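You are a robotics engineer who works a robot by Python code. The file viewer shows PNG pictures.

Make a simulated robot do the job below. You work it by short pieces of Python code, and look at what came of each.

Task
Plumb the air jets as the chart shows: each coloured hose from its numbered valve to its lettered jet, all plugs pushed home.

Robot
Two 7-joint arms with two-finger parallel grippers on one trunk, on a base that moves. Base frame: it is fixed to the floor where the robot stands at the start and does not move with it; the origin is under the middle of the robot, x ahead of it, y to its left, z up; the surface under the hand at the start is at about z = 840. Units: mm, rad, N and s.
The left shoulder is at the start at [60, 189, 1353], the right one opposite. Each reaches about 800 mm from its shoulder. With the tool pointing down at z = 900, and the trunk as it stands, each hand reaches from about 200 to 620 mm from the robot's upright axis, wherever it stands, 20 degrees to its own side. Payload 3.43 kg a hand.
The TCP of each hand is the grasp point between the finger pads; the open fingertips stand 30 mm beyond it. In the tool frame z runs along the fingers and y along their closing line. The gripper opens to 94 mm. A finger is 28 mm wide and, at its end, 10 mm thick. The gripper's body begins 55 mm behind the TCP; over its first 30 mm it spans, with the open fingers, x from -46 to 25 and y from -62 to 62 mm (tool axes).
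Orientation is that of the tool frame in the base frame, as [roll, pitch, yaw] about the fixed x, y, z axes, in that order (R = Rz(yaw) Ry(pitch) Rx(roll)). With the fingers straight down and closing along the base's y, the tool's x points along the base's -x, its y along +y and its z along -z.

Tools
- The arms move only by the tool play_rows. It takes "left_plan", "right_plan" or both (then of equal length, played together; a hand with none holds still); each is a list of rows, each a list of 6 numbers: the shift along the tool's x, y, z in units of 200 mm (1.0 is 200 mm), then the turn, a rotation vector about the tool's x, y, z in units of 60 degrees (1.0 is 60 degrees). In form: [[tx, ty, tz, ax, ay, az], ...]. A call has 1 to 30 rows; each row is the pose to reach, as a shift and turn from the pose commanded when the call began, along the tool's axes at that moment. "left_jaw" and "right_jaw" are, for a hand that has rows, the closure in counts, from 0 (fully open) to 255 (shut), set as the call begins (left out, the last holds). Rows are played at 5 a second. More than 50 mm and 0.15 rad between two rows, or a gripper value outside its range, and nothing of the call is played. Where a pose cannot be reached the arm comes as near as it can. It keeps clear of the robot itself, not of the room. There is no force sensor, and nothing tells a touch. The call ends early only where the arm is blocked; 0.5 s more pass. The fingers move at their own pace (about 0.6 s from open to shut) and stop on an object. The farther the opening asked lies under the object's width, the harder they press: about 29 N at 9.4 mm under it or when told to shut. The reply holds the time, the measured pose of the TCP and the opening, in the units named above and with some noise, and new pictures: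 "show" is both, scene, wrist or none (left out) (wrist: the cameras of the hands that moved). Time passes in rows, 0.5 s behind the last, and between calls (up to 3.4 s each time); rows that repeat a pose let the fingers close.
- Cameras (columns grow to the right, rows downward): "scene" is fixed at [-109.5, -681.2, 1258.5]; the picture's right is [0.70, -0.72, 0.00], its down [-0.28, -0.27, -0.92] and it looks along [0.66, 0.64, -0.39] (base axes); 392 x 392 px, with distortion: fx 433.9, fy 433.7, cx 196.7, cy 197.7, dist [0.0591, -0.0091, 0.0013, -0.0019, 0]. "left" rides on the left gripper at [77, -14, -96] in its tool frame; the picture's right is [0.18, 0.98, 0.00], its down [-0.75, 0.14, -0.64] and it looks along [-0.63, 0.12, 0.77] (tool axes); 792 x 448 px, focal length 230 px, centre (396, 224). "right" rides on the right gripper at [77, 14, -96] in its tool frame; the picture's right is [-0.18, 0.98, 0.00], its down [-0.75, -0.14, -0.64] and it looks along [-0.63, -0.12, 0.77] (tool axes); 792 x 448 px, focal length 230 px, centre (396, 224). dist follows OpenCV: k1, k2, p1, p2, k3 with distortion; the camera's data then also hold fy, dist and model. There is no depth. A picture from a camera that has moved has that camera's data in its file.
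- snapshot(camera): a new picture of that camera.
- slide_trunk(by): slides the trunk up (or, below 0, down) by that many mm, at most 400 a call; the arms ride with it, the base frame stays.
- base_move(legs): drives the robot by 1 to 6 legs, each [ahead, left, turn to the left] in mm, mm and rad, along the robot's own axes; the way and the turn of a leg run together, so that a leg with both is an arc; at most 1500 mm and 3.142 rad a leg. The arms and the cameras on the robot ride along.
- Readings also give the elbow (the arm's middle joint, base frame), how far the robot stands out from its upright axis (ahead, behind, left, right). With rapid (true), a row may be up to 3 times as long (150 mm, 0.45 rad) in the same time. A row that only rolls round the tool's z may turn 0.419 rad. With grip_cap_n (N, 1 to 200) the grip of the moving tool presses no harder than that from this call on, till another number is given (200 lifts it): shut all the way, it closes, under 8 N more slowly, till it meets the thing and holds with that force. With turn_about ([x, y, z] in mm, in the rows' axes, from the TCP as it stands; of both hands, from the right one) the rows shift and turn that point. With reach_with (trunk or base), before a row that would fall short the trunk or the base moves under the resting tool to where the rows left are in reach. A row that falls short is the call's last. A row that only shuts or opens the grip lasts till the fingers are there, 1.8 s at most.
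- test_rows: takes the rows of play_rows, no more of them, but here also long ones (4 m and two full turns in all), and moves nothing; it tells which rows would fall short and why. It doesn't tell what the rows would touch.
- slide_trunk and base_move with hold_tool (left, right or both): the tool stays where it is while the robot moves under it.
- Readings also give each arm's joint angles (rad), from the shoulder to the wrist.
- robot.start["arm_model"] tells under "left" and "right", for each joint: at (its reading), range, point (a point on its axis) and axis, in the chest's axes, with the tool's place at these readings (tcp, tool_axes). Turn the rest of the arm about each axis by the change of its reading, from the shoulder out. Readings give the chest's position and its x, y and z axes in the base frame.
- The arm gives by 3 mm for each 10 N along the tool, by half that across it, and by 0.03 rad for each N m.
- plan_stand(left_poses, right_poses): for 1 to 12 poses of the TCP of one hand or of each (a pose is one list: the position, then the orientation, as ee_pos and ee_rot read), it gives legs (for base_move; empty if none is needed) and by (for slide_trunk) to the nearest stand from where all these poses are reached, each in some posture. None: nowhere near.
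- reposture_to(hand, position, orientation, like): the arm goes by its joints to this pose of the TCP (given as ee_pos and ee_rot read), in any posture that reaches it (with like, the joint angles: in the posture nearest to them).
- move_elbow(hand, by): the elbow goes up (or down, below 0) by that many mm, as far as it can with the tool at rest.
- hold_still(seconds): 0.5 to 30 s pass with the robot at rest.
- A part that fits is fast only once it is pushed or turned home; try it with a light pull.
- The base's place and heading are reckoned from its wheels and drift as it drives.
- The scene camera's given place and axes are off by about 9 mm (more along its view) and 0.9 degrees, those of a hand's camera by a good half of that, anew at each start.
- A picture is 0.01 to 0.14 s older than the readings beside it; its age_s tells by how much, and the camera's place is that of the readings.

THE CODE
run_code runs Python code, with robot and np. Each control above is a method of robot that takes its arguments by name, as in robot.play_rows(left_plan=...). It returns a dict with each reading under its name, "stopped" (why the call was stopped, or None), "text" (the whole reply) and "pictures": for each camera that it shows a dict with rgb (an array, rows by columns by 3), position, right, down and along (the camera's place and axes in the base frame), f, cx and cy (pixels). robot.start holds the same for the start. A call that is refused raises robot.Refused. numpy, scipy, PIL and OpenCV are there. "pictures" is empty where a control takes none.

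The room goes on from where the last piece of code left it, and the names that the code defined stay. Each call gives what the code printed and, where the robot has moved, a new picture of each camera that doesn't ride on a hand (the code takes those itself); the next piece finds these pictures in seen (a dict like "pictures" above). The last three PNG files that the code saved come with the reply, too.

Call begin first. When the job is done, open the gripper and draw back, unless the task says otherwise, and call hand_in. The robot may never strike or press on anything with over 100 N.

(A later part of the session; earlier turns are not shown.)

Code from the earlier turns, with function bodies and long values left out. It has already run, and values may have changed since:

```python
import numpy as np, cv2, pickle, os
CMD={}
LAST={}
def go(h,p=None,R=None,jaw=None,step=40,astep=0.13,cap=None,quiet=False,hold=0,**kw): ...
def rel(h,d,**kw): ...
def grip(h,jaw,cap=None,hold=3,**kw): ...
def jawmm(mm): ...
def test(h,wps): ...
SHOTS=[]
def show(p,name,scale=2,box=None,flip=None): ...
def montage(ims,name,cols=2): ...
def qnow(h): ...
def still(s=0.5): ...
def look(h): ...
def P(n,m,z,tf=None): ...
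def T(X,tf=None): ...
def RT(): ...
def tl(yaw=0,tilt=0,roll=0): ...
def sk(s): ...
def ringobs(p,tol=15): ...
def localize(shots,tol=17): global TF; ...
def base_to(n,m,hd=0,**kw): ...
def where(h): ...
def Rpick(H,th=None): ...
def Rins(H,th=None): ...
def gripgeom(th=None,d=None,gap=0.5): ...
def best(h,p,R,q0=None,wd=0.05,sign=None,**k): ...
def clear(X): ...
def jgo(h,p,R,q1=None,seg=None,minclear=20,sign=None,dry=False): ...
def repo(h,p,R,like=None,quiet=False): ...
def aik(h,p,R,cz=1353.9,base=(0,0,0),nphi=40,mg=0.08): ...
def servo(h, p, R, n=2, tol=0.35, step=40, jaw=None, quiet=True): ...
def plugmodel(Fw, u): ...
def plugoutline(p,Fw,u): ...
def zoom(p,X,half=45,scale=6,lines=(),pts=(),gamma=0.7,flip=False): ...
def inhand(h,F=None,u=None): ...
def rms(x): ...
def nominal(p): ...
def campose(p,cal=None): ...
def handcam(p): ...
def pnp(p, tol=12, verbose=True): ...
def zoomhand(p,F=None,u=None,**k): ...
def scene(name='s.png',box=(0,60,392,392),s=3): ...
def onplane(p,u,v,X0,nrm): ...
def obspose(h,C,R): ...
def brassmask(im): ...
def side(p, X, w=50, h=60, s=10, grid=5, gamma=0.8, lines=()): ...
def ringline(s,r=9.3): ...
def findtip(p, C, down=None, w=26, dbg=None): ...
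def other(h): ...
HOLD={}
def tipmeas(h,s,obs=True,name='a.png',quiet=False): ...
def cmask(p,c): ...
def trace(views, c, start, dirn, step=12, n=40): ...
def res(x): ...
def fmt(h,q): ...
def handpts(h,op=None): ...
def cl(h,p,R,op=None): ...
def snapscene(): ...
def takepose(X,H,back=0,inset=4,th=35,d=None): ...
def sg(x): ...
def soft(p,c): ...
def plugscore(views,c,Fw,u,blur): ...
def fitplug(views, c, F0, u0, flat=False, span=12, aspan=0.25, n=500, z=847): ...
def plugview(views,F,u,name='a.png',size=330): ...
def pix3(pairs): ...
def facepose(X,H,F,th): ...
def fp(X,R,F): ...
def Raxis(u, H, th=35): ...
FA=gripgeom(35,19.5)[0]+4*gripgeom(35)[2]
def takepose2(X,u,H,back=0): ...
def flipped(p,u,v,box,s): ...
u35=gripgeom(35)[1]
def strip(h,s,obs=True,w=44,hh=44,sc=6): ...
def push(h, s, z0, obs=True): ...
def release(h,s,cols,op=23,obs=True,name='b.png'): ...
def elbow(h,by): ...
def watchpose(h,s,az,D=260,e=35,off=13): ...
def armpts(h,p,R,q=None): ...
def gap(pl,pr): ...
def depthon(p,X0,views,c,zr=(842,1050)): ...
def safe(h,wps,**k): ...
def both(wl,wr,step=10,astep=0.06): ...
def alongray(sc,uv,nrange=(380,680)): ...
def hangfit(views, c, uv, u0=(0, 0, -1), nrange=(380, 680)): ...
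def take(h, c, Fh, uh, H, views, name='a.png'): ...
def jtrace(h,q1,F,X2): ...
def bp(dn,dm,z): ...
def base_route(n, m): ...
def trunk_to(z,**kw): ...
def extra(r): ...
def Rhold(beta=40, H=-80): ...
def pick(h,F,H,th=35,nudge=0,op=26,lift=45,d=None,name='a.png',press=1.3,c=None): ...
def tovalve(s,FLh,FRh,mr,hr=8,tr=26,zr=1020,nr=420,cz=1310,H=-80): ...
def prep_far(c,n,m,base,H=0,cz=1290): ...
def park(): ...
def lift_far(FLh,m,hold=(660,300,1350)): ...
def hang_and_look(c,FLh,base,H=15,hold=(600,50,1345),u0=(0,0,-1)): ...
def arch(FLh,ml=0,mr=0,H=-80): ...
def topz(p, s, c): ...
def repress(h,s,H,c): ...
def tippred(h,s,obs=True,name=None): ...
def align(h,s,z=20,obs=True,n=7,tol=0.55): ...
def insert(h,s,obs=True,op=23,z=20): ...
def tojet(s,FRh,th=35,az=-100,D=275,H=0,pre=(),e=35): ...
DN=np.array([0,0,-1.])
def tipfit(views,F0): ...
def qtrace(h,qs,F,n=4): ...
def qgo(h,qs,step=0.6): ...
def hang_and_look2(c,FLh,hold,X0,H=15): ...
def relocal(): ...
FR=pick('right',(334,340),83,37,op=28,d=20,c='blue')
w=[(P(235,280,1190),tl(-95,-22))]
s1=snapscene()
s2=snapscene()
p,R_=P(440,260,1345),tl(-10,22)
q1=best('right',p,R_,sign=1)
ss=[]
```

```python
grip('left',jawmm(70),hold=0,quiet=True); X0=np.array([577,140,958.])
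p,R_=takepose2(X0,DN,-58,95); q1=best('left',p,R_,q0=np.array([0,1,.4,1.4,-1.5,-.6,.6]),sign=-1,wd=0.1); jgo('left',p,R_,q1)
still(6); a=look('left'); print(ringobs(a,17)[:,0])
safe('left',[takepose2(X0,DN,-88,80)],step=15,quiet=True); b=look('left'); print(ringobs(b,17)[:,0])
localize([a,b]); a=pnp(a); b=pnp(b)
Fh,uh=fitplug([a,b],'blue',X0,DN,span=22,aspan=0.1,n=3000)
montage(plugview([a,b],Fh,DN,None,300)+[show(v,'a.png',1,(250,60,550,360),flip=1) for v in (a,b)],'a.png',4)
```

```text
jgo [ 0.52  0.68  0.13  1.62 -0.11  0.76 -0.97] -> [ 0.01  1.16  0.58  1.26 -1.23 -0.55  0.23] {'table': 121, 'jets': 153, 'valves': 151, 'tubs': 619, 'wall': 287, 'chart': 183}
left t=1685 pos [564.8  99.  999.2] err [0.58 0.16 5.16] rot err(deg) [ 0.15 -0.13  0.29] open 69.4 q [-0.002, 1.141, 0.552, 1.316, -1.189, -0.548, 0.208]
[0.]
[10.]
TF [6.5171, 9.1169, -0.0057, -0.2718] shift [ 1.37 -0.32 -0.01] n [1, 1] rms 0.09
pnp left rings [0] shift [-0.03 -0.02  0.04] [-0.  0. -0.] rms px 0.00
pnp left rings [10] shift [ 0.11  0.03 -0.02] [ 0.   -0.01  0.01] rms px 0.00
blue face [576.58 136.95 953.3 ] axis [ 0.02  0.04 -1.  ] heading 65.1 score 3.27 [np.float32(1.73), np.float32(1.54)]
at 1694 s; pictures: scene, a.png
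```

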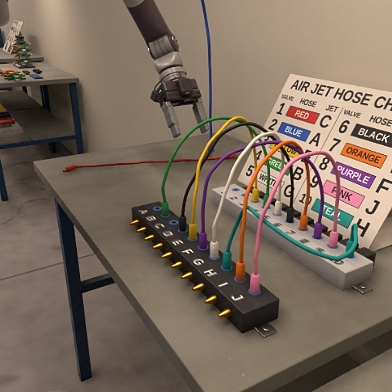

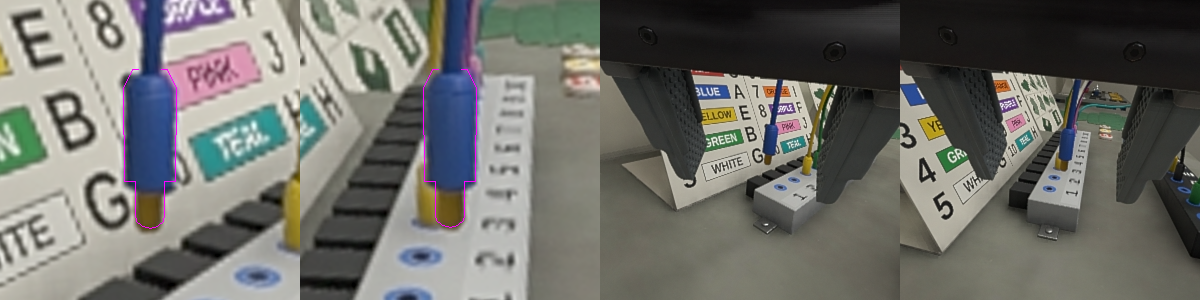

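```python
Fh,uh=take('left','blue',Fh,DN,-80,[a,b],name='c.png')
assert LAST['r']['left_opening']>10
both([fp((600,150,1000),Rins(-80),FA)],[(P(425,135,1240),tl(-10,22))],step=12)
p,R_=fp((425,140,1120),tl(5,33),FR); q1=best('right',p,R_,sign=-1,wd=0.05); jtrace('right',q1,FR,np.array([600,150,1000]))
jgo('right',p,R_,q1,seg=6); still(); relocal()
scene('a.png',box=(100,0,392,330),s=2)
```

```text
blue face [576.26 137.01 953.55] axis [ 0.    0.06 -1.  ] heading 86.9 score 4.99 [np.float32(1.66), np.float32(1.83), np.float32(1.5)]
left t=1699 pos [600.5   2.6 994.2] err [ 0.33 -1.88  4.61] rot err(deg) [-0.12  0.04 -0.16] open 12.4 q [-0.138, 1.518, 0.105, 1.023, -1.983, -0.646, 0.855]
left t=1703 pos [ 626.6    9.9 1040.7] err [ 0.07 -0.72  4.66] rot err(deg) [-0.12  0.04 -0.16] open 12.4 q [-0.105, 1.445, 0.056, 1.051, -2.105, -0.702, 0.976]
right t=1703 pos [ 453.6   25.8 1241.4] err [1.44 0.74 1.41] rot err(deg) [-0.03  0.14 -0.16] open 12.6 q [-0.63, 0.319, 0.426, 1.962, -1.047, 0.325, 1.808]
[ 437.  131. 1202.] d 260.0 z [ 0.37 -0.07 -0.93] y [ 0.18  0.98 -0.  ]
[ 402.  158. 1174.] d 263.0 z [ 0.26  0.05 -0.97] y [0.09 0.99 0.07]
[ 384.  184. 1156.] d 269.0 z [ 0.22  0.15 -0.96] y [0.03 0.99 0.17]
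[ 382.  200. 1143.] d 266.0 z [ 0.24  0.23 -0.94] y [-0.02  0.97  0.23]
[ 393.  201. 1133.] d 252.0 z [ 0.33  0.25 -0.91] y [-0.06  0.97  0.24]
[ 410.  182. 1125.] d 230.0 z [ 0.44  0.19 -0.88] y [-0.09  0.98  0.16]
[ 425.  143. 1120.] d 212.0 z [ 0.54  0.05 -0.84] y [-0.09  1.    0.  ]
jgo [-0.63  0.32  0.43  1.96 -1.05  0.33  1.81] -> [-0.7   0.54  0.55  2.05  0.64 -0.57 -0.01] {'table': 284, 'jets': 247, 'valves': 285, 'tubs': 581, 'wall': 451, 'chart': 363}
right t=1709 pos [ 433.5   33.9 1156.8] err [-0.14  0.31 -0.23] rot err(deg) [-0.04  0.18  0.  ] open 12.6 q [-0.695, 0.524, 0.539, 2.07, 0.628, -0.569, -0.007]
TF [5.7913, 2.4762, -0.2757, -0.2579] shift [ 2.3  -0.26 -0.27] n [3, 2] rms 0.81
at 1710 s; pictures: scene, c.png, a.png
```

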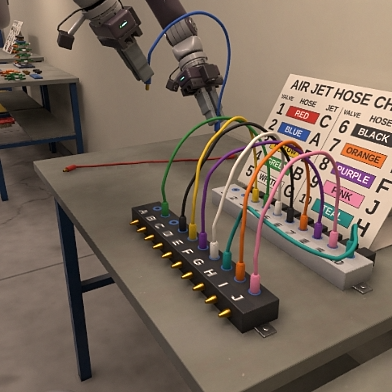

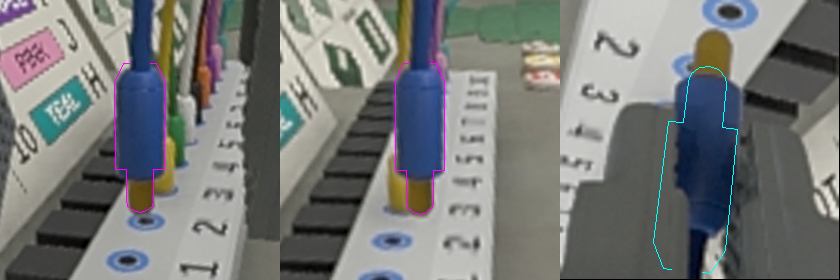

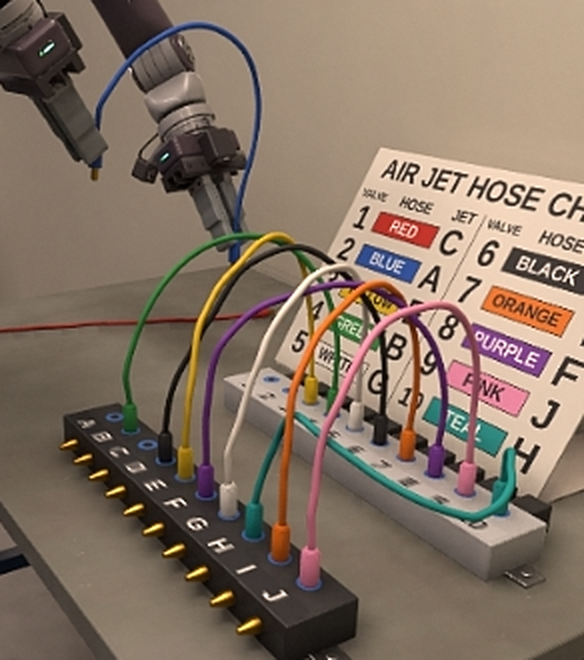

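```python
FLb=FA+6*u35
tovalve(2,FLb,FR,115,hr=2,nr=415,zr=1010)
```

```text
left t=1713 pos [ 622.4  -10.4 1153.3] err [-2.43 -0.    5.03] rot err(deg) [-0.18 -0.01  0.28] open 12.4 q [-0.148, 1.133, 0.049, 1.285, -2.164, -0.717, 1.121]
right t=1713 pos [ 427.6   51.  1153.2] err [-0.57  0.32 -0.74] rot err(deg) [0.23 0.01 0.22] open 12.6 q [-0.756, 0.55, 0.506, 2.058, 0.742, -0.522, -0.028]
chest 1307.6 None []
left t=1720 pos [ 595.8 -105.2  946.4] err [ 0.35  0.87 -0.87] rot err(deg) [ 0.34  0.05 -0.3 ] open 12.4 q [-0.337, 1.489, 0.005, 0.935, -2.152, -0.639, 1.279]
right t=1720 pos [ 420.8   10.1 1048.6] err [-0.44 -1.16 -0.34] rot err(deg) [-0.18  0.03 -0.52] open 12.6 q [-0.611, 0.497, 0.513, 2.098, 0.63, -0.431, -0.052]
face offset n,m,z [ 0.36  2.98 27.59] 2 views, miss 1.0, in hand [9.43 0.41 1.56] rings [3, 3]
at 1720 s; pictures: scene, a.png, b.png
```

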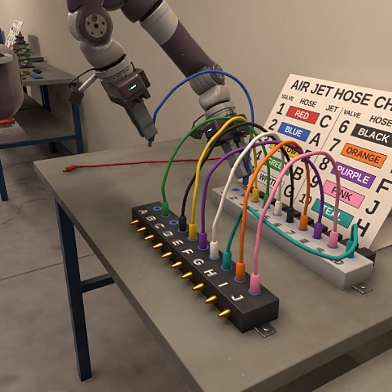

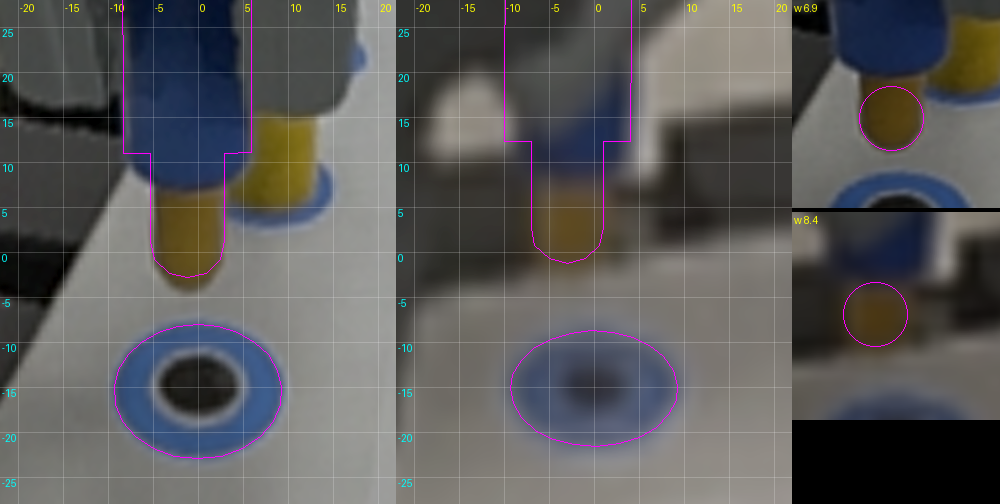

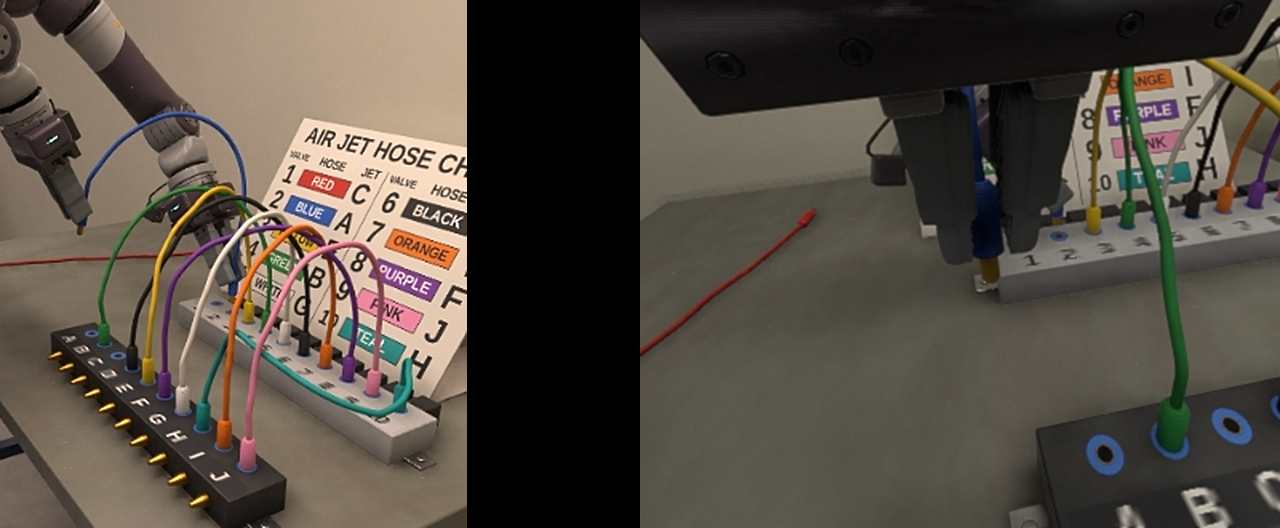

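```python
C1=HOLD['C'].copy()
rel('left',RT()@[-0.4,-3,0],step=5,quiet=True,hold=1)
off,msg=tipmeas('left',2,name='c.png'); print(HOLD['C']-C1); ok=False
if '2 views' in msg and np.linalg.norm(HOLD['C']-C1)<1.6:
    HOLD['C']=(HOLD['C']+C1)/2+0.7*u35; ok=insert('left',2)
```

```text
face offset n,m,z [ 0.1  -0.19 26.53] 2 views, miss 0.1, in hand [9.55 0.42 2.68] rings [3, 2]
[0.11 0.01 1.13]
align [([0.1, 0.1, 26.3], 3), ([-0.1, -0.1, 19.9], 3)]
push 2 ok aim:face ['12.0:12.4', '9.0:9.5', '6.0:7.7', '2.0:5.1', '-2.0:2.7', '-4.5:-0.3', '-6.5:-1.7', '-8.0:-1.8', '-8.0:-1.8', '1.7:-0.3', '-6.8:-1.7', '-1.5:-0.9']
at 1736 s; pictures: scene, c.png, a.png, b.png
```

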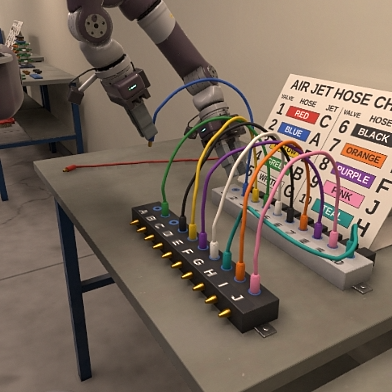

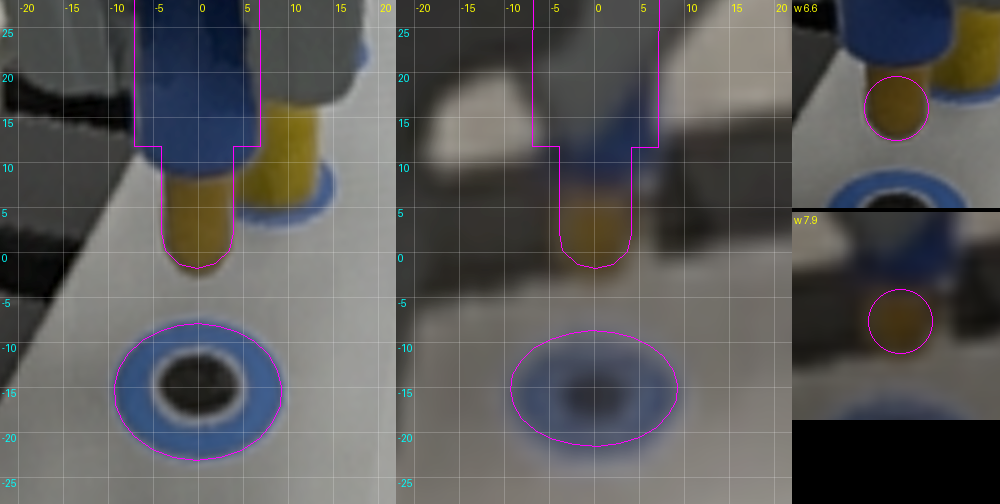

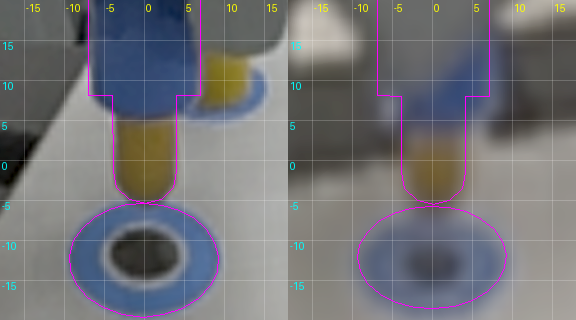

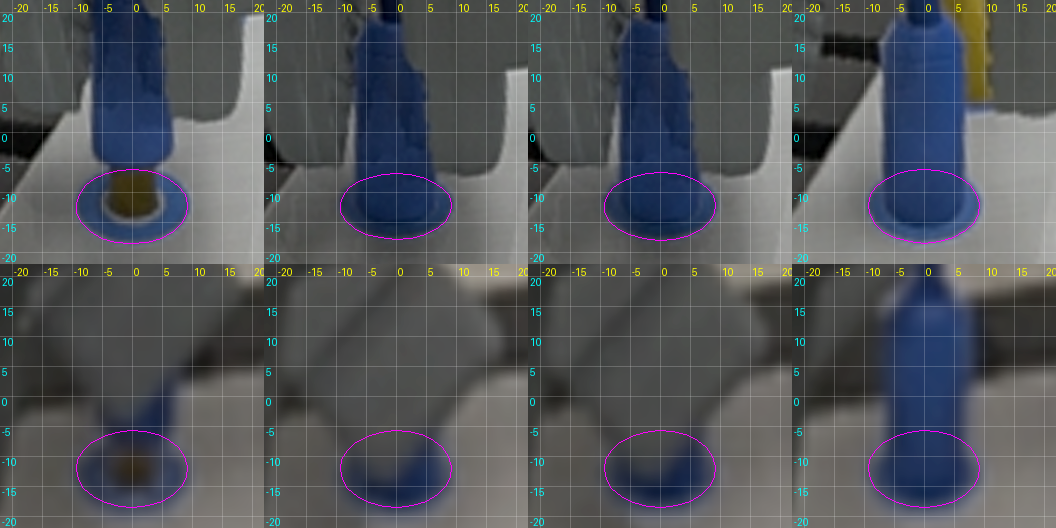

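```python
off,msg=tojet('A',FR,az=-104)
b=pnp(SHOTS[-1],verbose=False); S3=P(*sk('A')); C=P(*(sk('A')+off))
montage([side(b,S3+[0,0,38],50,66,8,lines=plugoutline(b,C,RT()@np.array([-np.sin(t),0,-np.cos(t)])),gamma=0.6,grid=0)[0] for t in (0,np.radians(4))],'b.png')
```

```text
right t=1743 pos [389.8 -33.3 939.6] err [ 0.68 -1.78 -0.93] rot err(deg) [-0.03 -0.   -0.12] open 12.6 q [-0.548, 0.796, 0.838, 1.868, 0.384, -0.935, 0.23]
left t=1744 pos [ 472.    47.  1025.7] err [-0.2  -0.26 -0.89] rot err(deg) [-0.01 -0.02 -0.12] open 0.0 q [-0.101, 0.873, 0.358, 1.635, -1.99, -0.81, 0.377]
face offset n,m,z [-0.73 -0.22 26.96] 2 views, miss 0.5, in hand [2.04 0.58 0.34] rings [2, 2]
at 1745 s; pictures: scene, a.png, b.png
```

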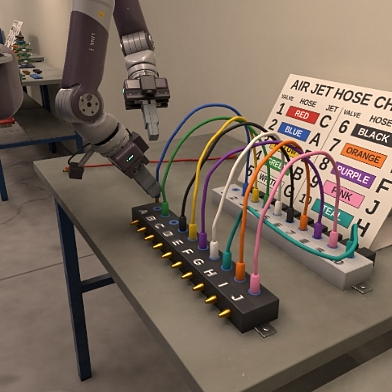

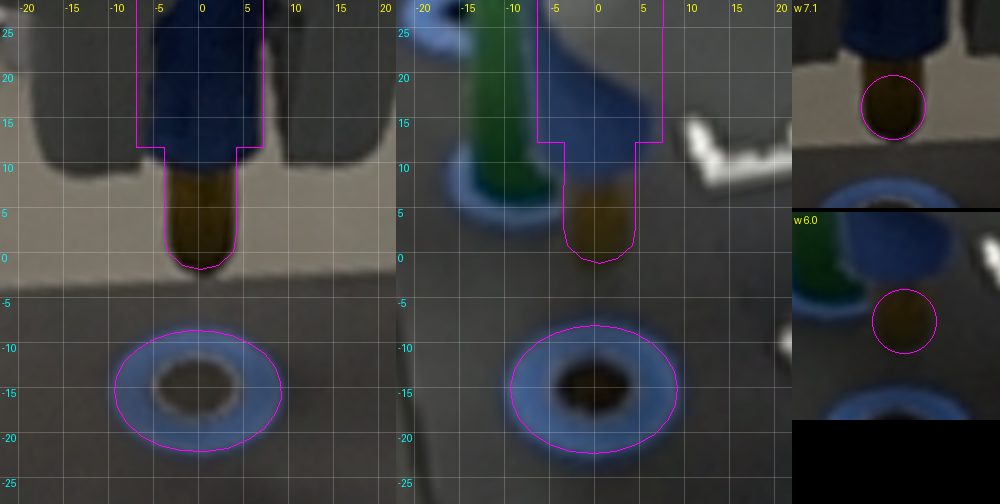

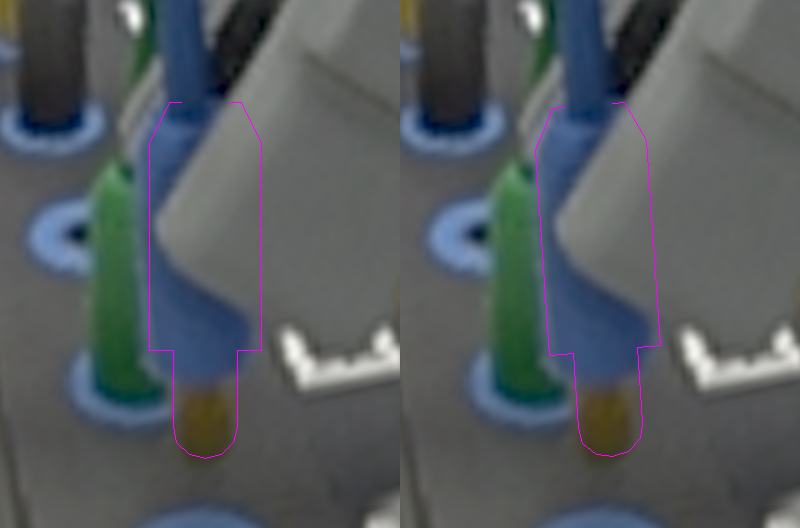

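```python
t,Rm=CMD['right']; Cw=t+Rm@HOLD['C']; R2=Rins(0,38); go('right',Cw-R2@HOLD['C'],R2,astep=0.02,quiet=True,hold=1)
HOLD['th']=38; C1=HOLD['C'].copy(); off,msg=tipmeas('right','A',name='c.png'); print(HOLD['C']-C1); ok=False
if '2 views' in msg and np.linalg.norm(HOLD['C']-C1)<1.6:
    HOLD['C']=(HOLD['C']+C1)/2; ok=insert('right','A',op=20)
```

```text
face offset n,m,z [-0.83  0.68 26.14] 2 views, miss 0.7, in hand [0.04 0.63 0.68] rings [2, 2]
[-0.3   0.05  0.13]
align [([-1.0, 0.7, 26.2], 2), ([0.5, -0.7, 20.6], 2), ([0.2, 0.1, 19.9], 2)]
push A ok aim:face ['12.0:12.0', '9.0:9.8', '6.0:6.9', '2.0:4.6', '-2.0:0.7', '-4.5:-1.5', '-6.5:-2.2', '-8.0:-2.5', '-8.0:-2.5', '1.0:0.9', '-7.5:-2.1', '-2.2:-0.9']
at 1763 s; pictures: scene, c.png, a.png, b.png
```

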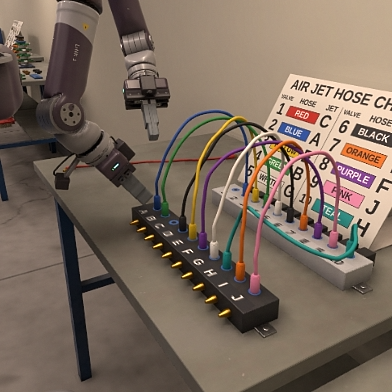

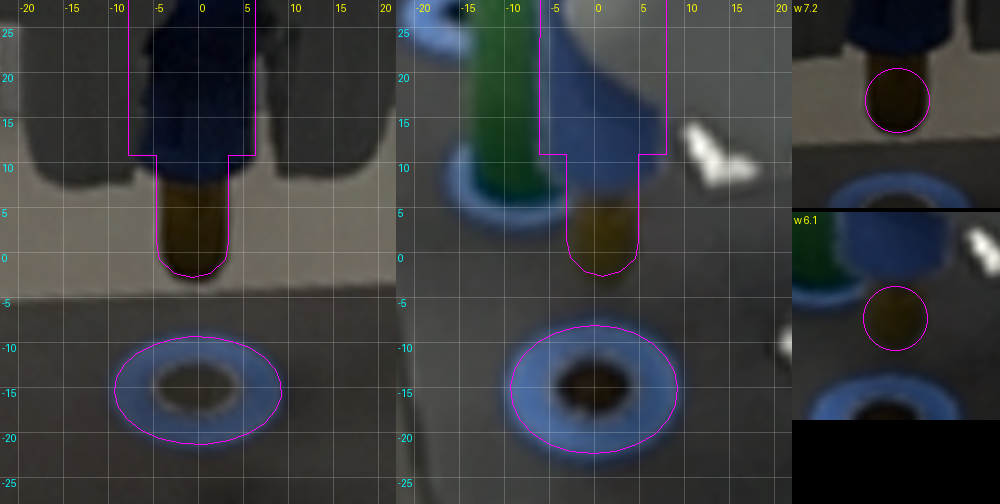

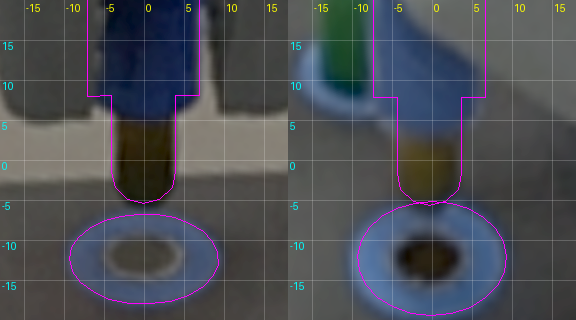

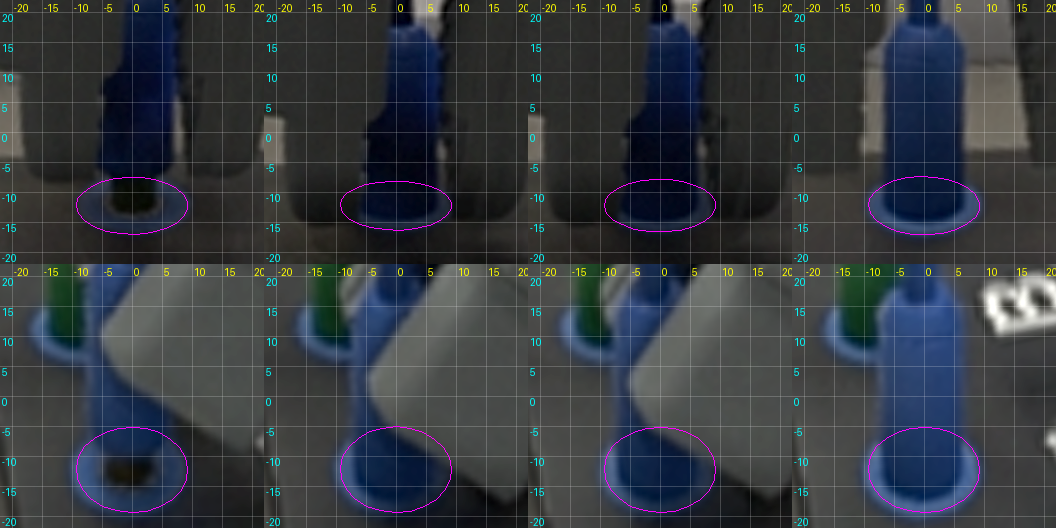

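```python
park()
Fp,Hp=prep_far('red',787,338,(140,70),H=-14,cz=1285)
print(where('right'),qnow('left'))
```

```text
chest 1365.8 None []
jgo [-0.47  0.33  0.39  2.33  0.64 -0.24 -0.18] -> [ 0.05 -0.    0.2   2.27  0.    0.67 -0.05] {'table': 279, 'jets': 241, 'valves': 302, 'tubs': 501, 'wall': 486, 'chart': 403}
right t=1769 pos [ 323.8 -142.7 1278.5] err [-0.3  -0.49 -1.22] rot err(deg) [ 0.21  0.   -0.04] open 20.2 q [0.065, 0.054, 0.094, 2.328, 0.009, 0.667, -0.07]
jgo [ 0.15  0.83  0.27  1.71 -2.24 -0.9   0.38] -> [ 0.17  0.38  0.37  1.85 -0.1   0.61 -0.61] {'table': 247, 'jets': 259, 'valves': 273, 'tubs': 685, 'wall': 315, 'chart': 264}
left t=1773 pos [ 519.3  281.7 1192.5] err [ 0.51 -0.47  2.78] rot err(deg) [ 0.09 -0.03  0.22] open 0.0 q [0.159, 0.463, 0.162, 1.976, -0.101, 0.609, -0.595]
base [143.2   77.82  -0.12] None
TF [5.6253, 2.195, -0.0179, -0.2593] shift [-0.46 -0.93  0.26] n [1, 2] rms 0.23
chest 1286.2 None []
{'table': 1}
jgo [ 0.16  0.46  0.18  1.97 -0.1   0.61 -0.59] -> [ 0.3   0.93  1.27  0.4  -0.95 -0.55 -2.61] {'table': 61, 'jets': 301, 'valves': 207, 'tubs': 721, 'wall': 120, 'chart': 126}
left t=1783 pos [822.  143.5 929.8] err [-0.24 -0.53  0.64] rot err(deg) [-0.11  0.05 -0.19] open 36.1 q [0.305, 0.93, 1.232, 0.443, -0.955, -0.559, -2.606]
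red face [785.54 338.9  847.  ] axis [ 0.99 -0.1   0.  ] heading -5.9 score 2.06 [np.float32(2.06)]
[ 461.35 -128.49 1205.02] [ 0.31  0.93  1.23  0.45 -0.95 -0.56 -2.6 ]
at 1783 s; pictures: scene, a.png
```

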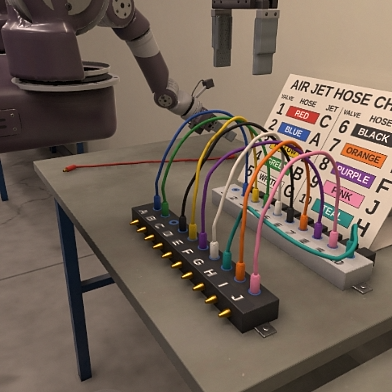

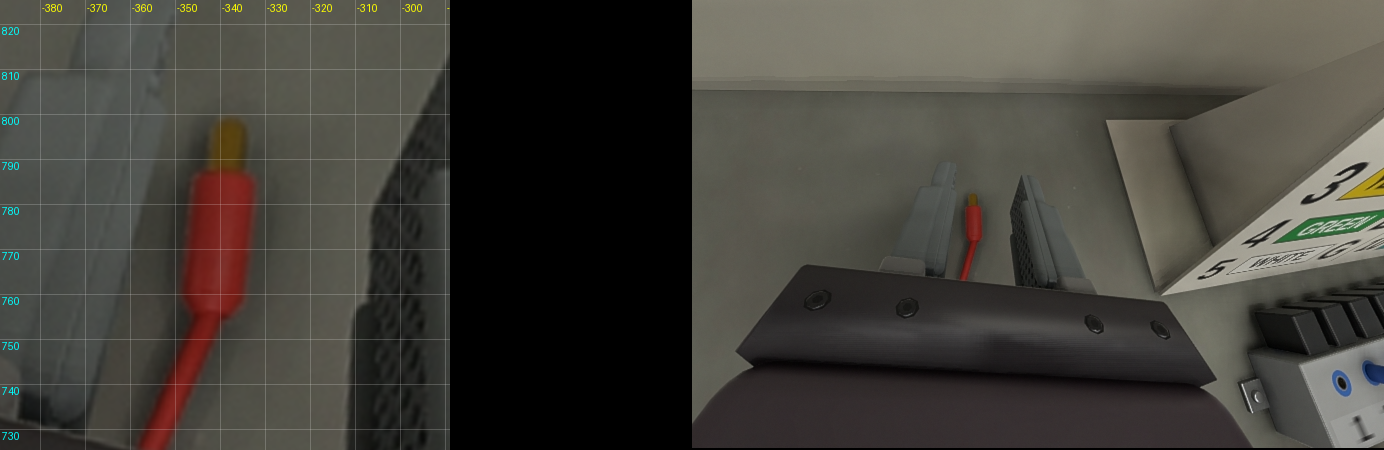

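```python
FL=pick('left',(785.5,336.3),-15,35,op=26,d=19,c='red')
safe('left',[fp((750,335,1030),Rpick(-10,45),FL)],step=15,quiet=True); still(); s1=snapscene()
trunk_to(1405); still()
p,R_=fp((650,320,1360),Rhold(),FL); q1=best('left',p,R_,sign=-1,wd=0.05); print(qnow('left'),q1)
assert qnow('left')[6]<-1.5
jgo('left',p,R_,q1,seg=6); still(1); assert LAST['r']['left_opening']>10
base_route(30,170); relocal(); print(where('left'),where('right'))
safe('left',[fp((610,290,1350),Rhold(),FL)],step=8,quiet=True)
ss=[s1]
for i in range(2): still(0.7); ss.append(snapscene())
montage([show(s,'b.png',1.6,(40,0,300,240)) for s in ss],'b.png',3)
```

```text
red face [786.08 339.81 847.  ] axis [ 0.99 -0.12  0.  ] heading -6.8 score 1.99 [np.float32(1.99)]
pick [(26.0, [-0.3, 0.6, -0.4]), (12.7, [-0.3, 0.2, -0.4]), (12.7, [-1.3, 0.1, 43.8])]
chest 1405.3 None []
[ 0.26  0.29  1.25  0.99 -1.19 -0.33 -2.29] [ 0.6   0.22  0.36  1.95 -1.63 -1.03 -0.31]
jgo [ 0.26  0.29  1.25  0.99 -1.19 -0.33 -2.29] -> [ 0.6   0.22  0.36  1.95 -1.63 -1.03 -0.31] {'table': 309, 'jets': 423, 'valves': 356, 'tubs': 772, 'wall': 164, 'chart': 173}
left t=1805 pos [ 695.3  173.1 1380.8] err [ 2.46 -0.45  0.92] rot err(deg) [-0.05 -0.34  0.03] open 12.7 q [0.607, 0.178, 0.478, 1.864, -1.639, -1.04, -0.305]
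base [ 28.99 165.57   0.02] None
TF [3.2273, 2.1968, -0.0008, -0.2615] shift [-2.82 -1.01  0.02] n [1, 1] rms 0.05
[ 507.02  434.75 1380.5 ] [ 348.51  -35.92 1323.2 ]
at 1818 s; pictures: scene, a.png, b.png
```

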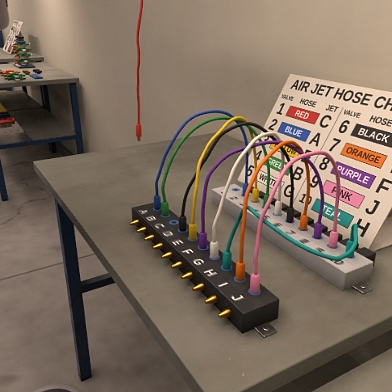

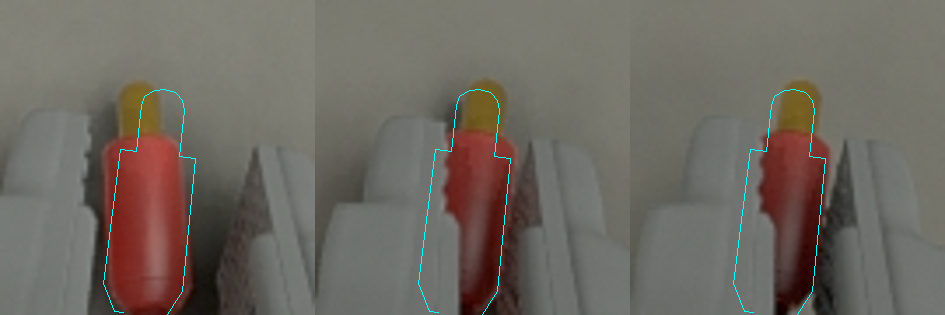

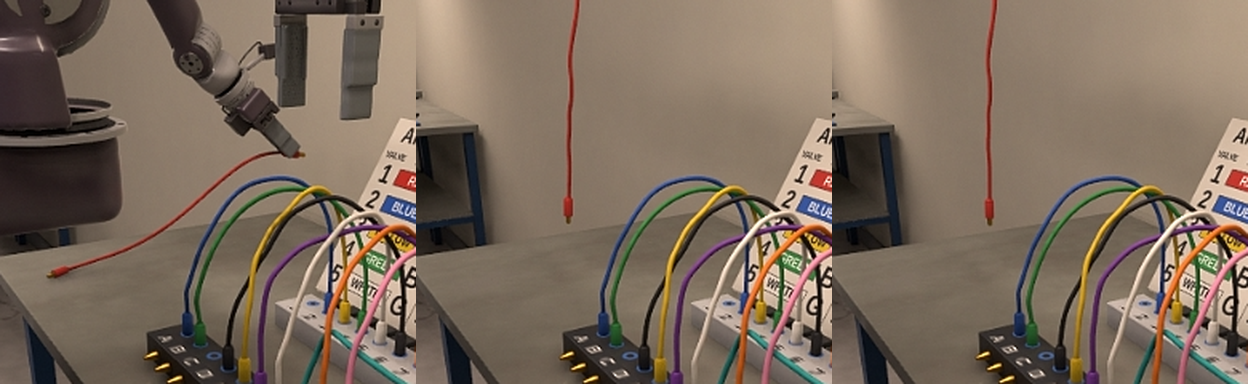

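```python
Fh,uh,V=hang_and_look2('red',FL,(615,200,1345),(475,205,960),H=5)
```

```text
[[ 364.  134. 1230.]
 [ 371.  172. 1186.]
 [ 372.  201. 1141.]
 [ 370.  217. 1098.]
 [ 365.  221. 1058.]
 [ 358.  213. 1023.]
 [ 349.  194.  996.]]
jgo [-0.51  0.39  0.21  2.13 -0.    0.41  0.35] -> [-0.96  1.03  0.71  1.66  0.66 -0.8   0.28] {'table': 123, 'jets': 100, 'valves': 208, 'tubs': 566, 'wall': 474, 'chart': 340}
right t=1831 pos [393.2  97.9 995.3] err [-0.57 -0.88 -0.74] rot err(deg) [ 0.02 -0.01  0.11] open 69.6 q [-0.949, 1.005, 0.714, 1.677, 0.658, -0.798, 0.272]
red face [476.83 206.03 959.19] axis [ 0.  0. -1.] heading 30.5 score 3.07 [np.float32(2.03), np.float32(1.03)]
at 1834 s; pictures: scene, a.png
```

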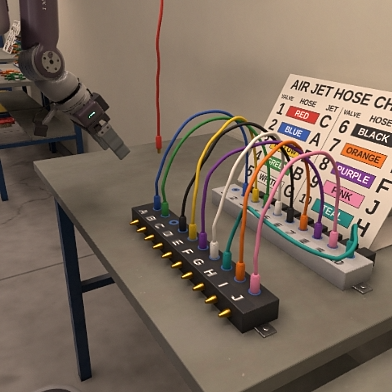

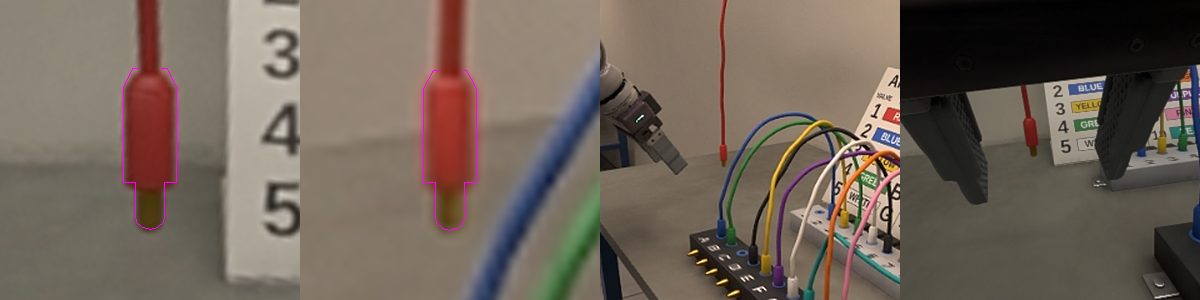

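```python
Fh,uh=take('right','red',Fh,DN,-3,V,name='c.png')
arch(FL,175,175)
tovalve(1,FL+1*u35,FA,150,hr=3,nr=420,zr=1010)
print([ringobs(s,12)[:,0] for s in SHOTS[-3:-1]])
```

```text
red face [477.41 206.41 958.95] axis [-0.  0. -1.] heading 152.2 score 4.97 [np.float32(1.91), np.float32(2.04), np.float32(1.01)]
right t=1846 pos [501.3  83.1 994. ] err [ 0.82 -0.68 -1.  ] rot err(deg) [-0.06  0.07 -0.1 ] open 12.5 q [-0.747, 1.127, 0.494, 1.482, 0.845, -0.586, -0.051]
left t=1853 pos [ 639.2   36.6 1136. ] err [-0.46  0.95  0.46] rot err(deg) [-0.3  -0.05  0.  ] open 12.7 q [-0.091, 1.155, 0.038, 1.295, -2.162, -0.737, 1.052]
right t=1853 pos [ 418.5   72.8 1055.6] err [ 1.19  0.26 -0.44] rot err(deg) [-0.11  0.26  0.16] open 12.5 q [-0.845, 0.798, 0.688, 1.827, 0.698, -0.733, 0.188]
left t=1854 pos [ 631.4   26.2 1133.6] err [-0.71 -0.6   0.26] rot err(deg) [-0.36 -0.04 -0.23] open 12.7 q [-0.113, 1.145, 0.049, 1.312, -2.138, -0.717, 1.042]
right t=1854 pos [ 444.2   79.8 1144.1] err [ 1.41 -0.6   0.08] rot err(deg) [ 0.11 -0.08 -0.24] open 12.5 q [-0.773, 0.557, 0.511, 2.005, 0.806, -0.494, -0.091]
chest 1311.7 None []
left t=1860 pos [603.7 -67.5 940.9] err [ 1.3   1.27 -1.14] rot err(deg) [ 0.2   0.39 -0.1 ] open 12.7 q [-0.305, 1.489, 0.016, 0.969, -2.11, -0.639, 1.199]
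right t=1860 pos [ 435.4   40.1 1048.2] err [-0.28 -0.98 -0.24] rot err(deg) [-0.35  0.    0.15] open 12.5 q [-0.632, 0.511, 0.527, 2.053, 0.658, -0.417, -0.084]
face offset n,m,z [-0.03  0.03 27.19] 2 views, miss 0.8, in hand [1.33 0.77 2.13] rings [1, 1]
[array([10.]), array([2.])]
at 1861 s; pictures: scene, c.png, a.png, b.png
```

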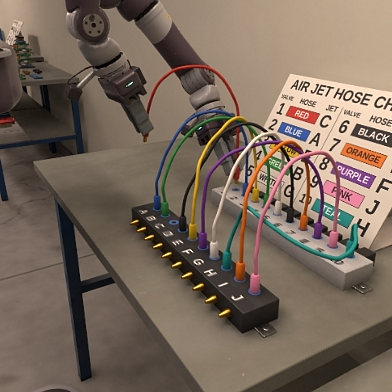

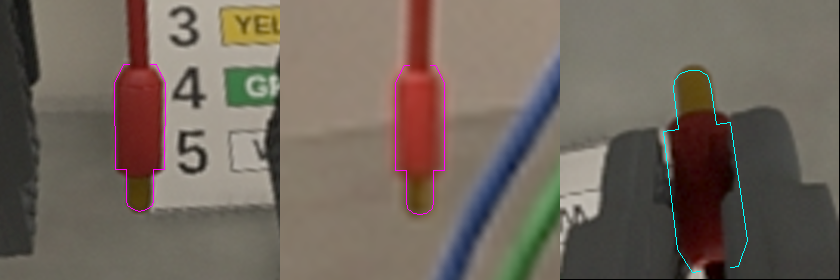

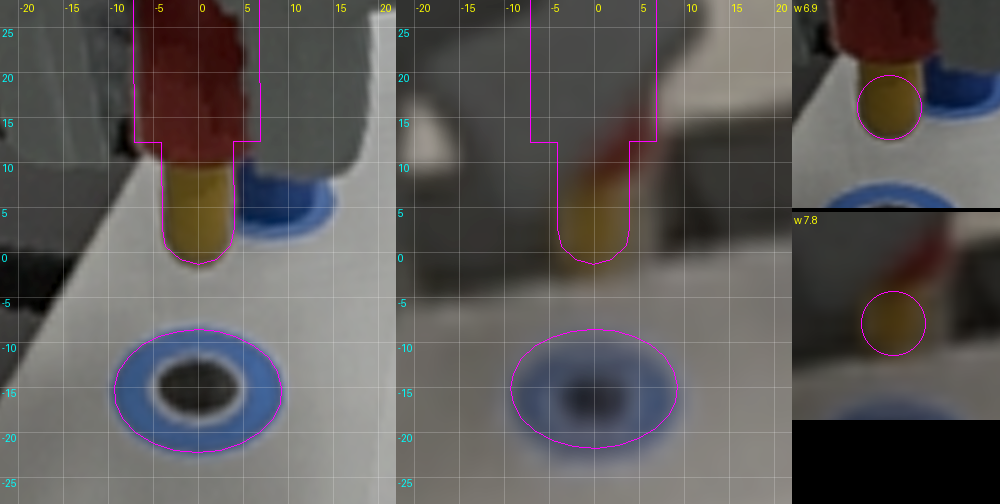

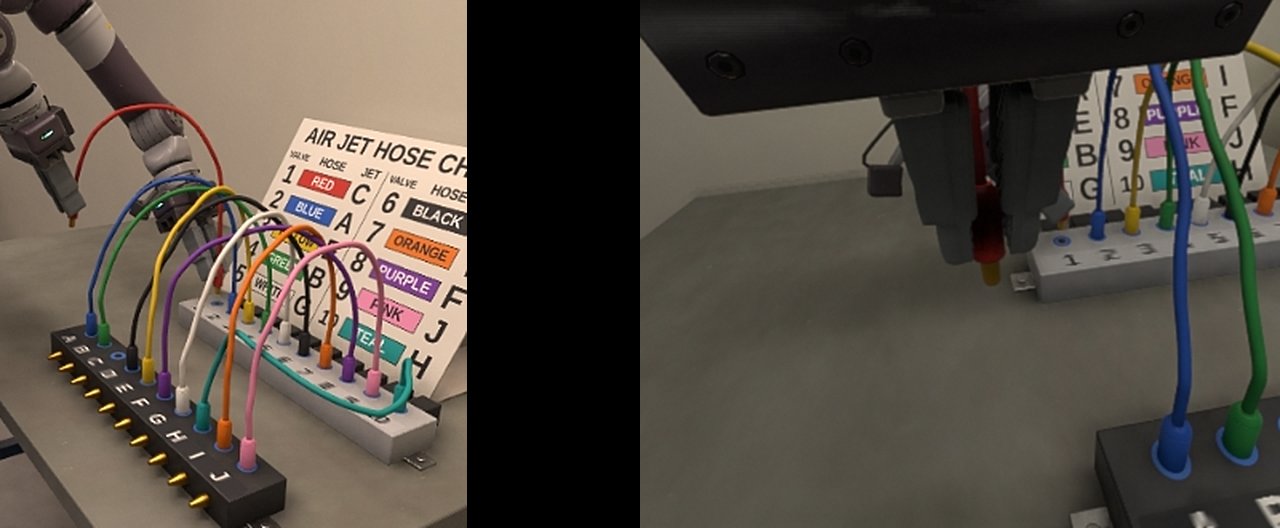

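```python
ok=insert('left',1,z=22.5)
```

```text
align [([-0.0, 0.1, 27.2], 1), ([0.3, -0.7, 22.3], 1), ([0.1, -0.5, 21.6], 1)]
no rings
no rings
no rings
no rings
no rings
no rings
no rings
no rings
no rings
no rings
no rings
no rings
push 1 ok aim:face ['12.0:12.6', '9.0:8.4', '6.0:7.4', '2.0:4.1', '-2.0:2.6', '-4.5:-0.2', '-6.5:-0.9', '-8.0:-1.0', '-8.0:-1.0', '2.5:-0.9', '-6.0:-1.4', '-0.7:-1.3']
no rings
at 1877 s; pictures: scene, a.png, b.png
```

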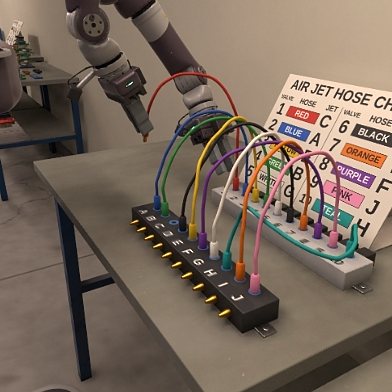

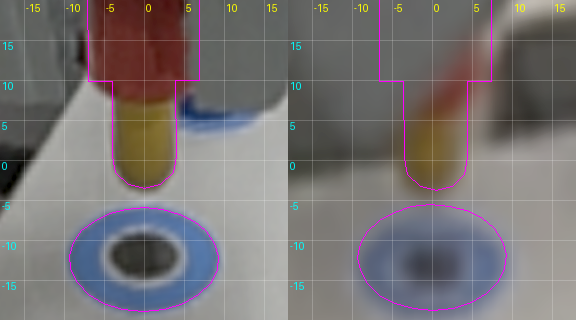

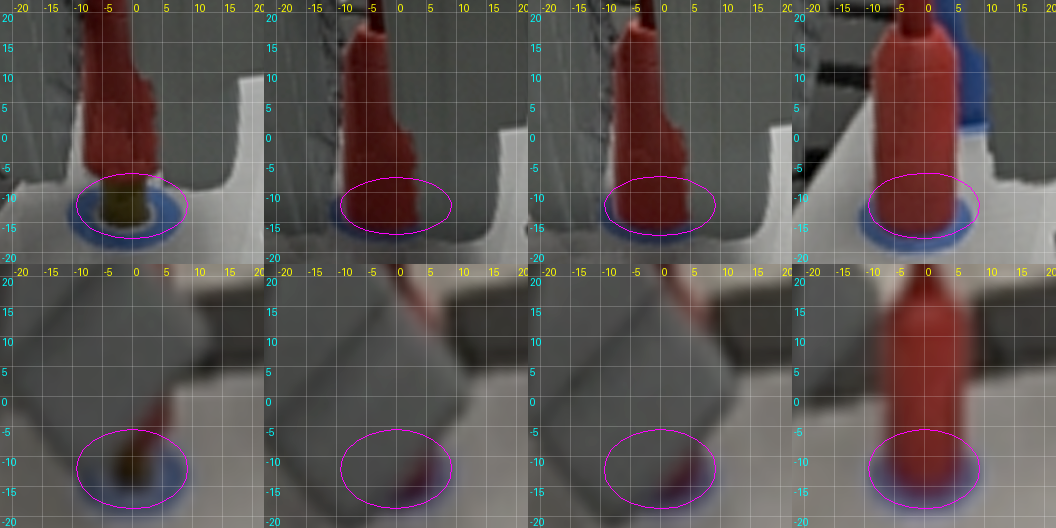

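```python
safe('left',[(CMD['left'][0]+RT()@[10,130,80],None)],step=20,quiet=True); grip('left',255,hold=0,quiet=True)
safe('right',[fp((420,165,1050),Rins(0),FA)],step=15,quiet=True)
base_to(-25,140); relocal(); print(where('right'),where('left'))
safe('right',[fp((365,110,1050),Rins(0),FA),fp((362,-9,1030),Rins(0),FA),fp((383,-9,940),Rins(0),FA)],step=10)
pw=watchpose('left','C',-113,D=362,e=33); print(T(pw[0]),test('left',[pw]))
safe('left',[pw],step=20,quiet=True); relocal()
scene(box=(70,0,392,330),s=2.5)
```

```text
base [-28.45 137.52   0.37] None
TF [3.3602, 3.2971, -0.0, -0.2615] shift [0.13 1.1  0.  ] n [0, 1] rms 0.0
[ 345.69  136.92 1086.4 ] [ 549.22  212.71 1018.4 ]
right t=1890 pos [ 352.7 -100.5  974.9] err [-0.76 -0.79 -1.14] rot err(deg) [ 0.21  0.11 -0.  ] open 12.5 q [-0.178, 0.656, 0.852, 1.92, 0.129, -0.897, 0.07]
[ 484.67  152.62 1070.55] every row is in reach
TF [3.9624, 2.2439, 0.0, -0.2615] shift [ 0.6  -1.05  0.  ] n [0, 1] rms 0.0
at 1892 s; pictures: scene, s.png
```

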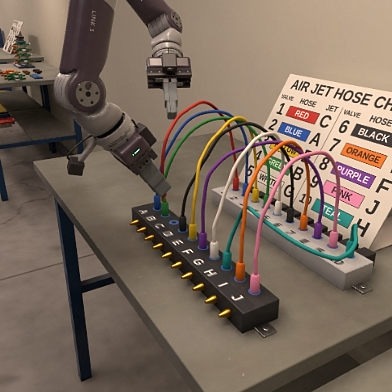

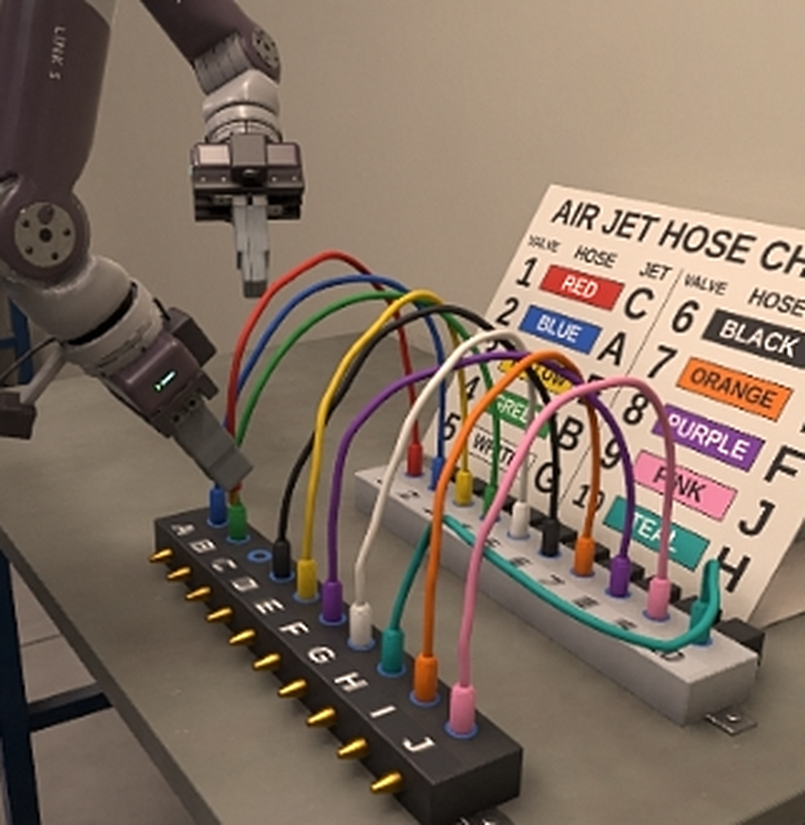

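```python
safe('right',[fp((383,-9,914),Rins(0),FA),fp(sk('C')+[0,0,28],Rins(0),FA)],step=6)
HOLD.clear(); HOLD['C']=FA+9.5*u35
off,msg=tipmeas('right','C'); show(SHOTS[-1],'b.png',3.5,(300,40,500,220),flip=1)
```

```text
right t=1894 pos [ 371.1 -104.   940.2] err [-0.15  1.36 -1.34] rot err(deg) [ 0.21  0.11 -0.  ] open 12.5 q [-0.161, 0.791, 0.838, 1.773, 0.119, -0.871, 0.059]
no rings
face offset n,m,z [-1.14 -0.33 28.33] 2 views, miss 0.7, in hand [ 3.99  0.29 -2.64] rings [1, 0]
at 1895 s; pictures: scene, a.png, b.png
```

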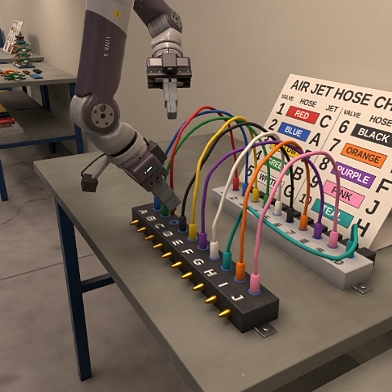

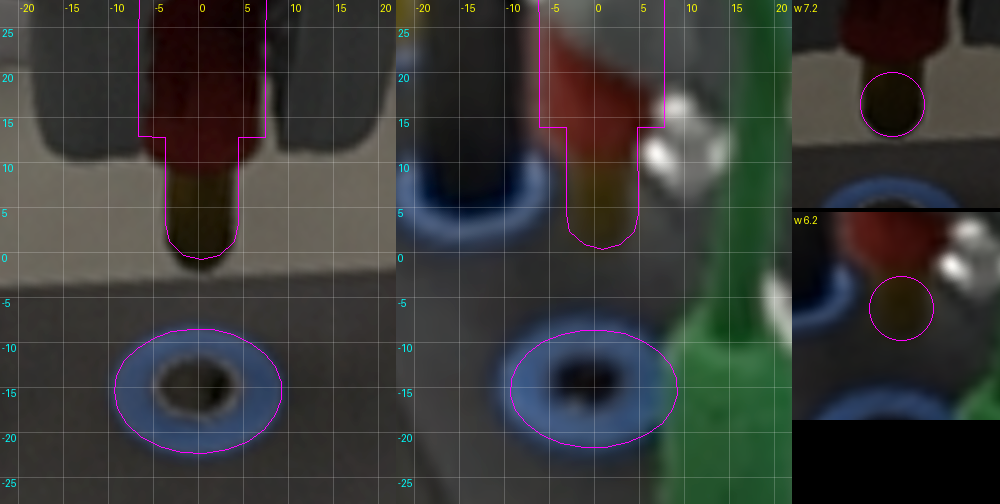

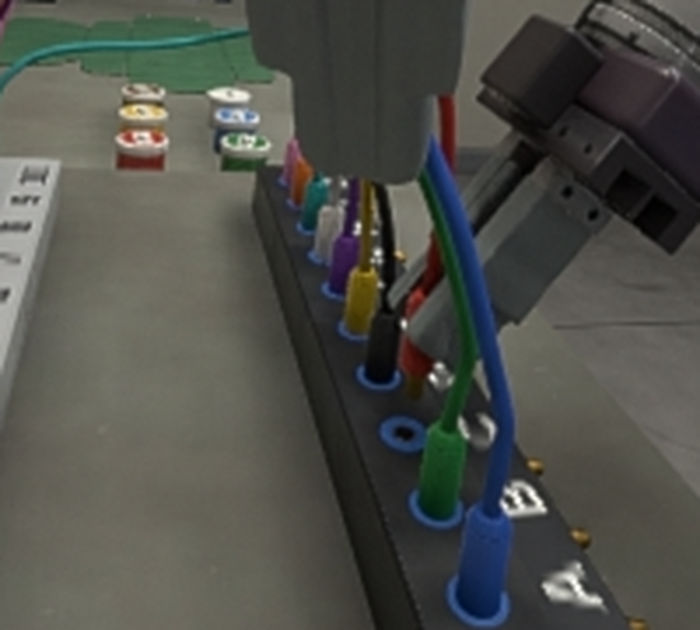

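```python
C1=HOLD['C']+0.7*gripgeom(35)[2]+0.6*u35
safe('left',[watchpose('left','C',-118,D=362,e=34)],step=15,quiet=True)
off,msg=tipmeas('right','C',name='c.png'); print(HOLD['C']-C1); ok=False
if '2 views' in msg and np.linalg.norm(HOLD['C']-C1)<1.4:
    HOLD['C']=(HOLD['C']+C1)/2; ok=insert('right','C',op=19,z=22.5)
```

```text
no rings
face offset n,m,z [-1.12 -0.52 28.34] 2 views, miss 1.0, in hand [ 3.98  0.16 -2.78] rings [1, 0]
[-0.93 -0.13 -0.22]
align [([-1.5, -0.4, 28.1], 1), ([0.3, -0.2, 22.6], 1)]
no rings
no rings
no rings
no rings
no rings
no rings
no rings
no rings
no rings
no rings
no rings
no rings
no rings
no rings
no rings
push C ok aim:face ['12.0:11.2', '9.0:10.0', '6.0:5.9', '2.0:4.6', '-2.0:1.0', '-4.5:-0.8', '-6.5:-0.9', '-6.5:-0.9', '2.6:-0.5', '-5.9:-0.3', '-0.6:-0.1']
no rings
no rings
at 1911 s; pictures: scene, c.png, a.png, b.png
```

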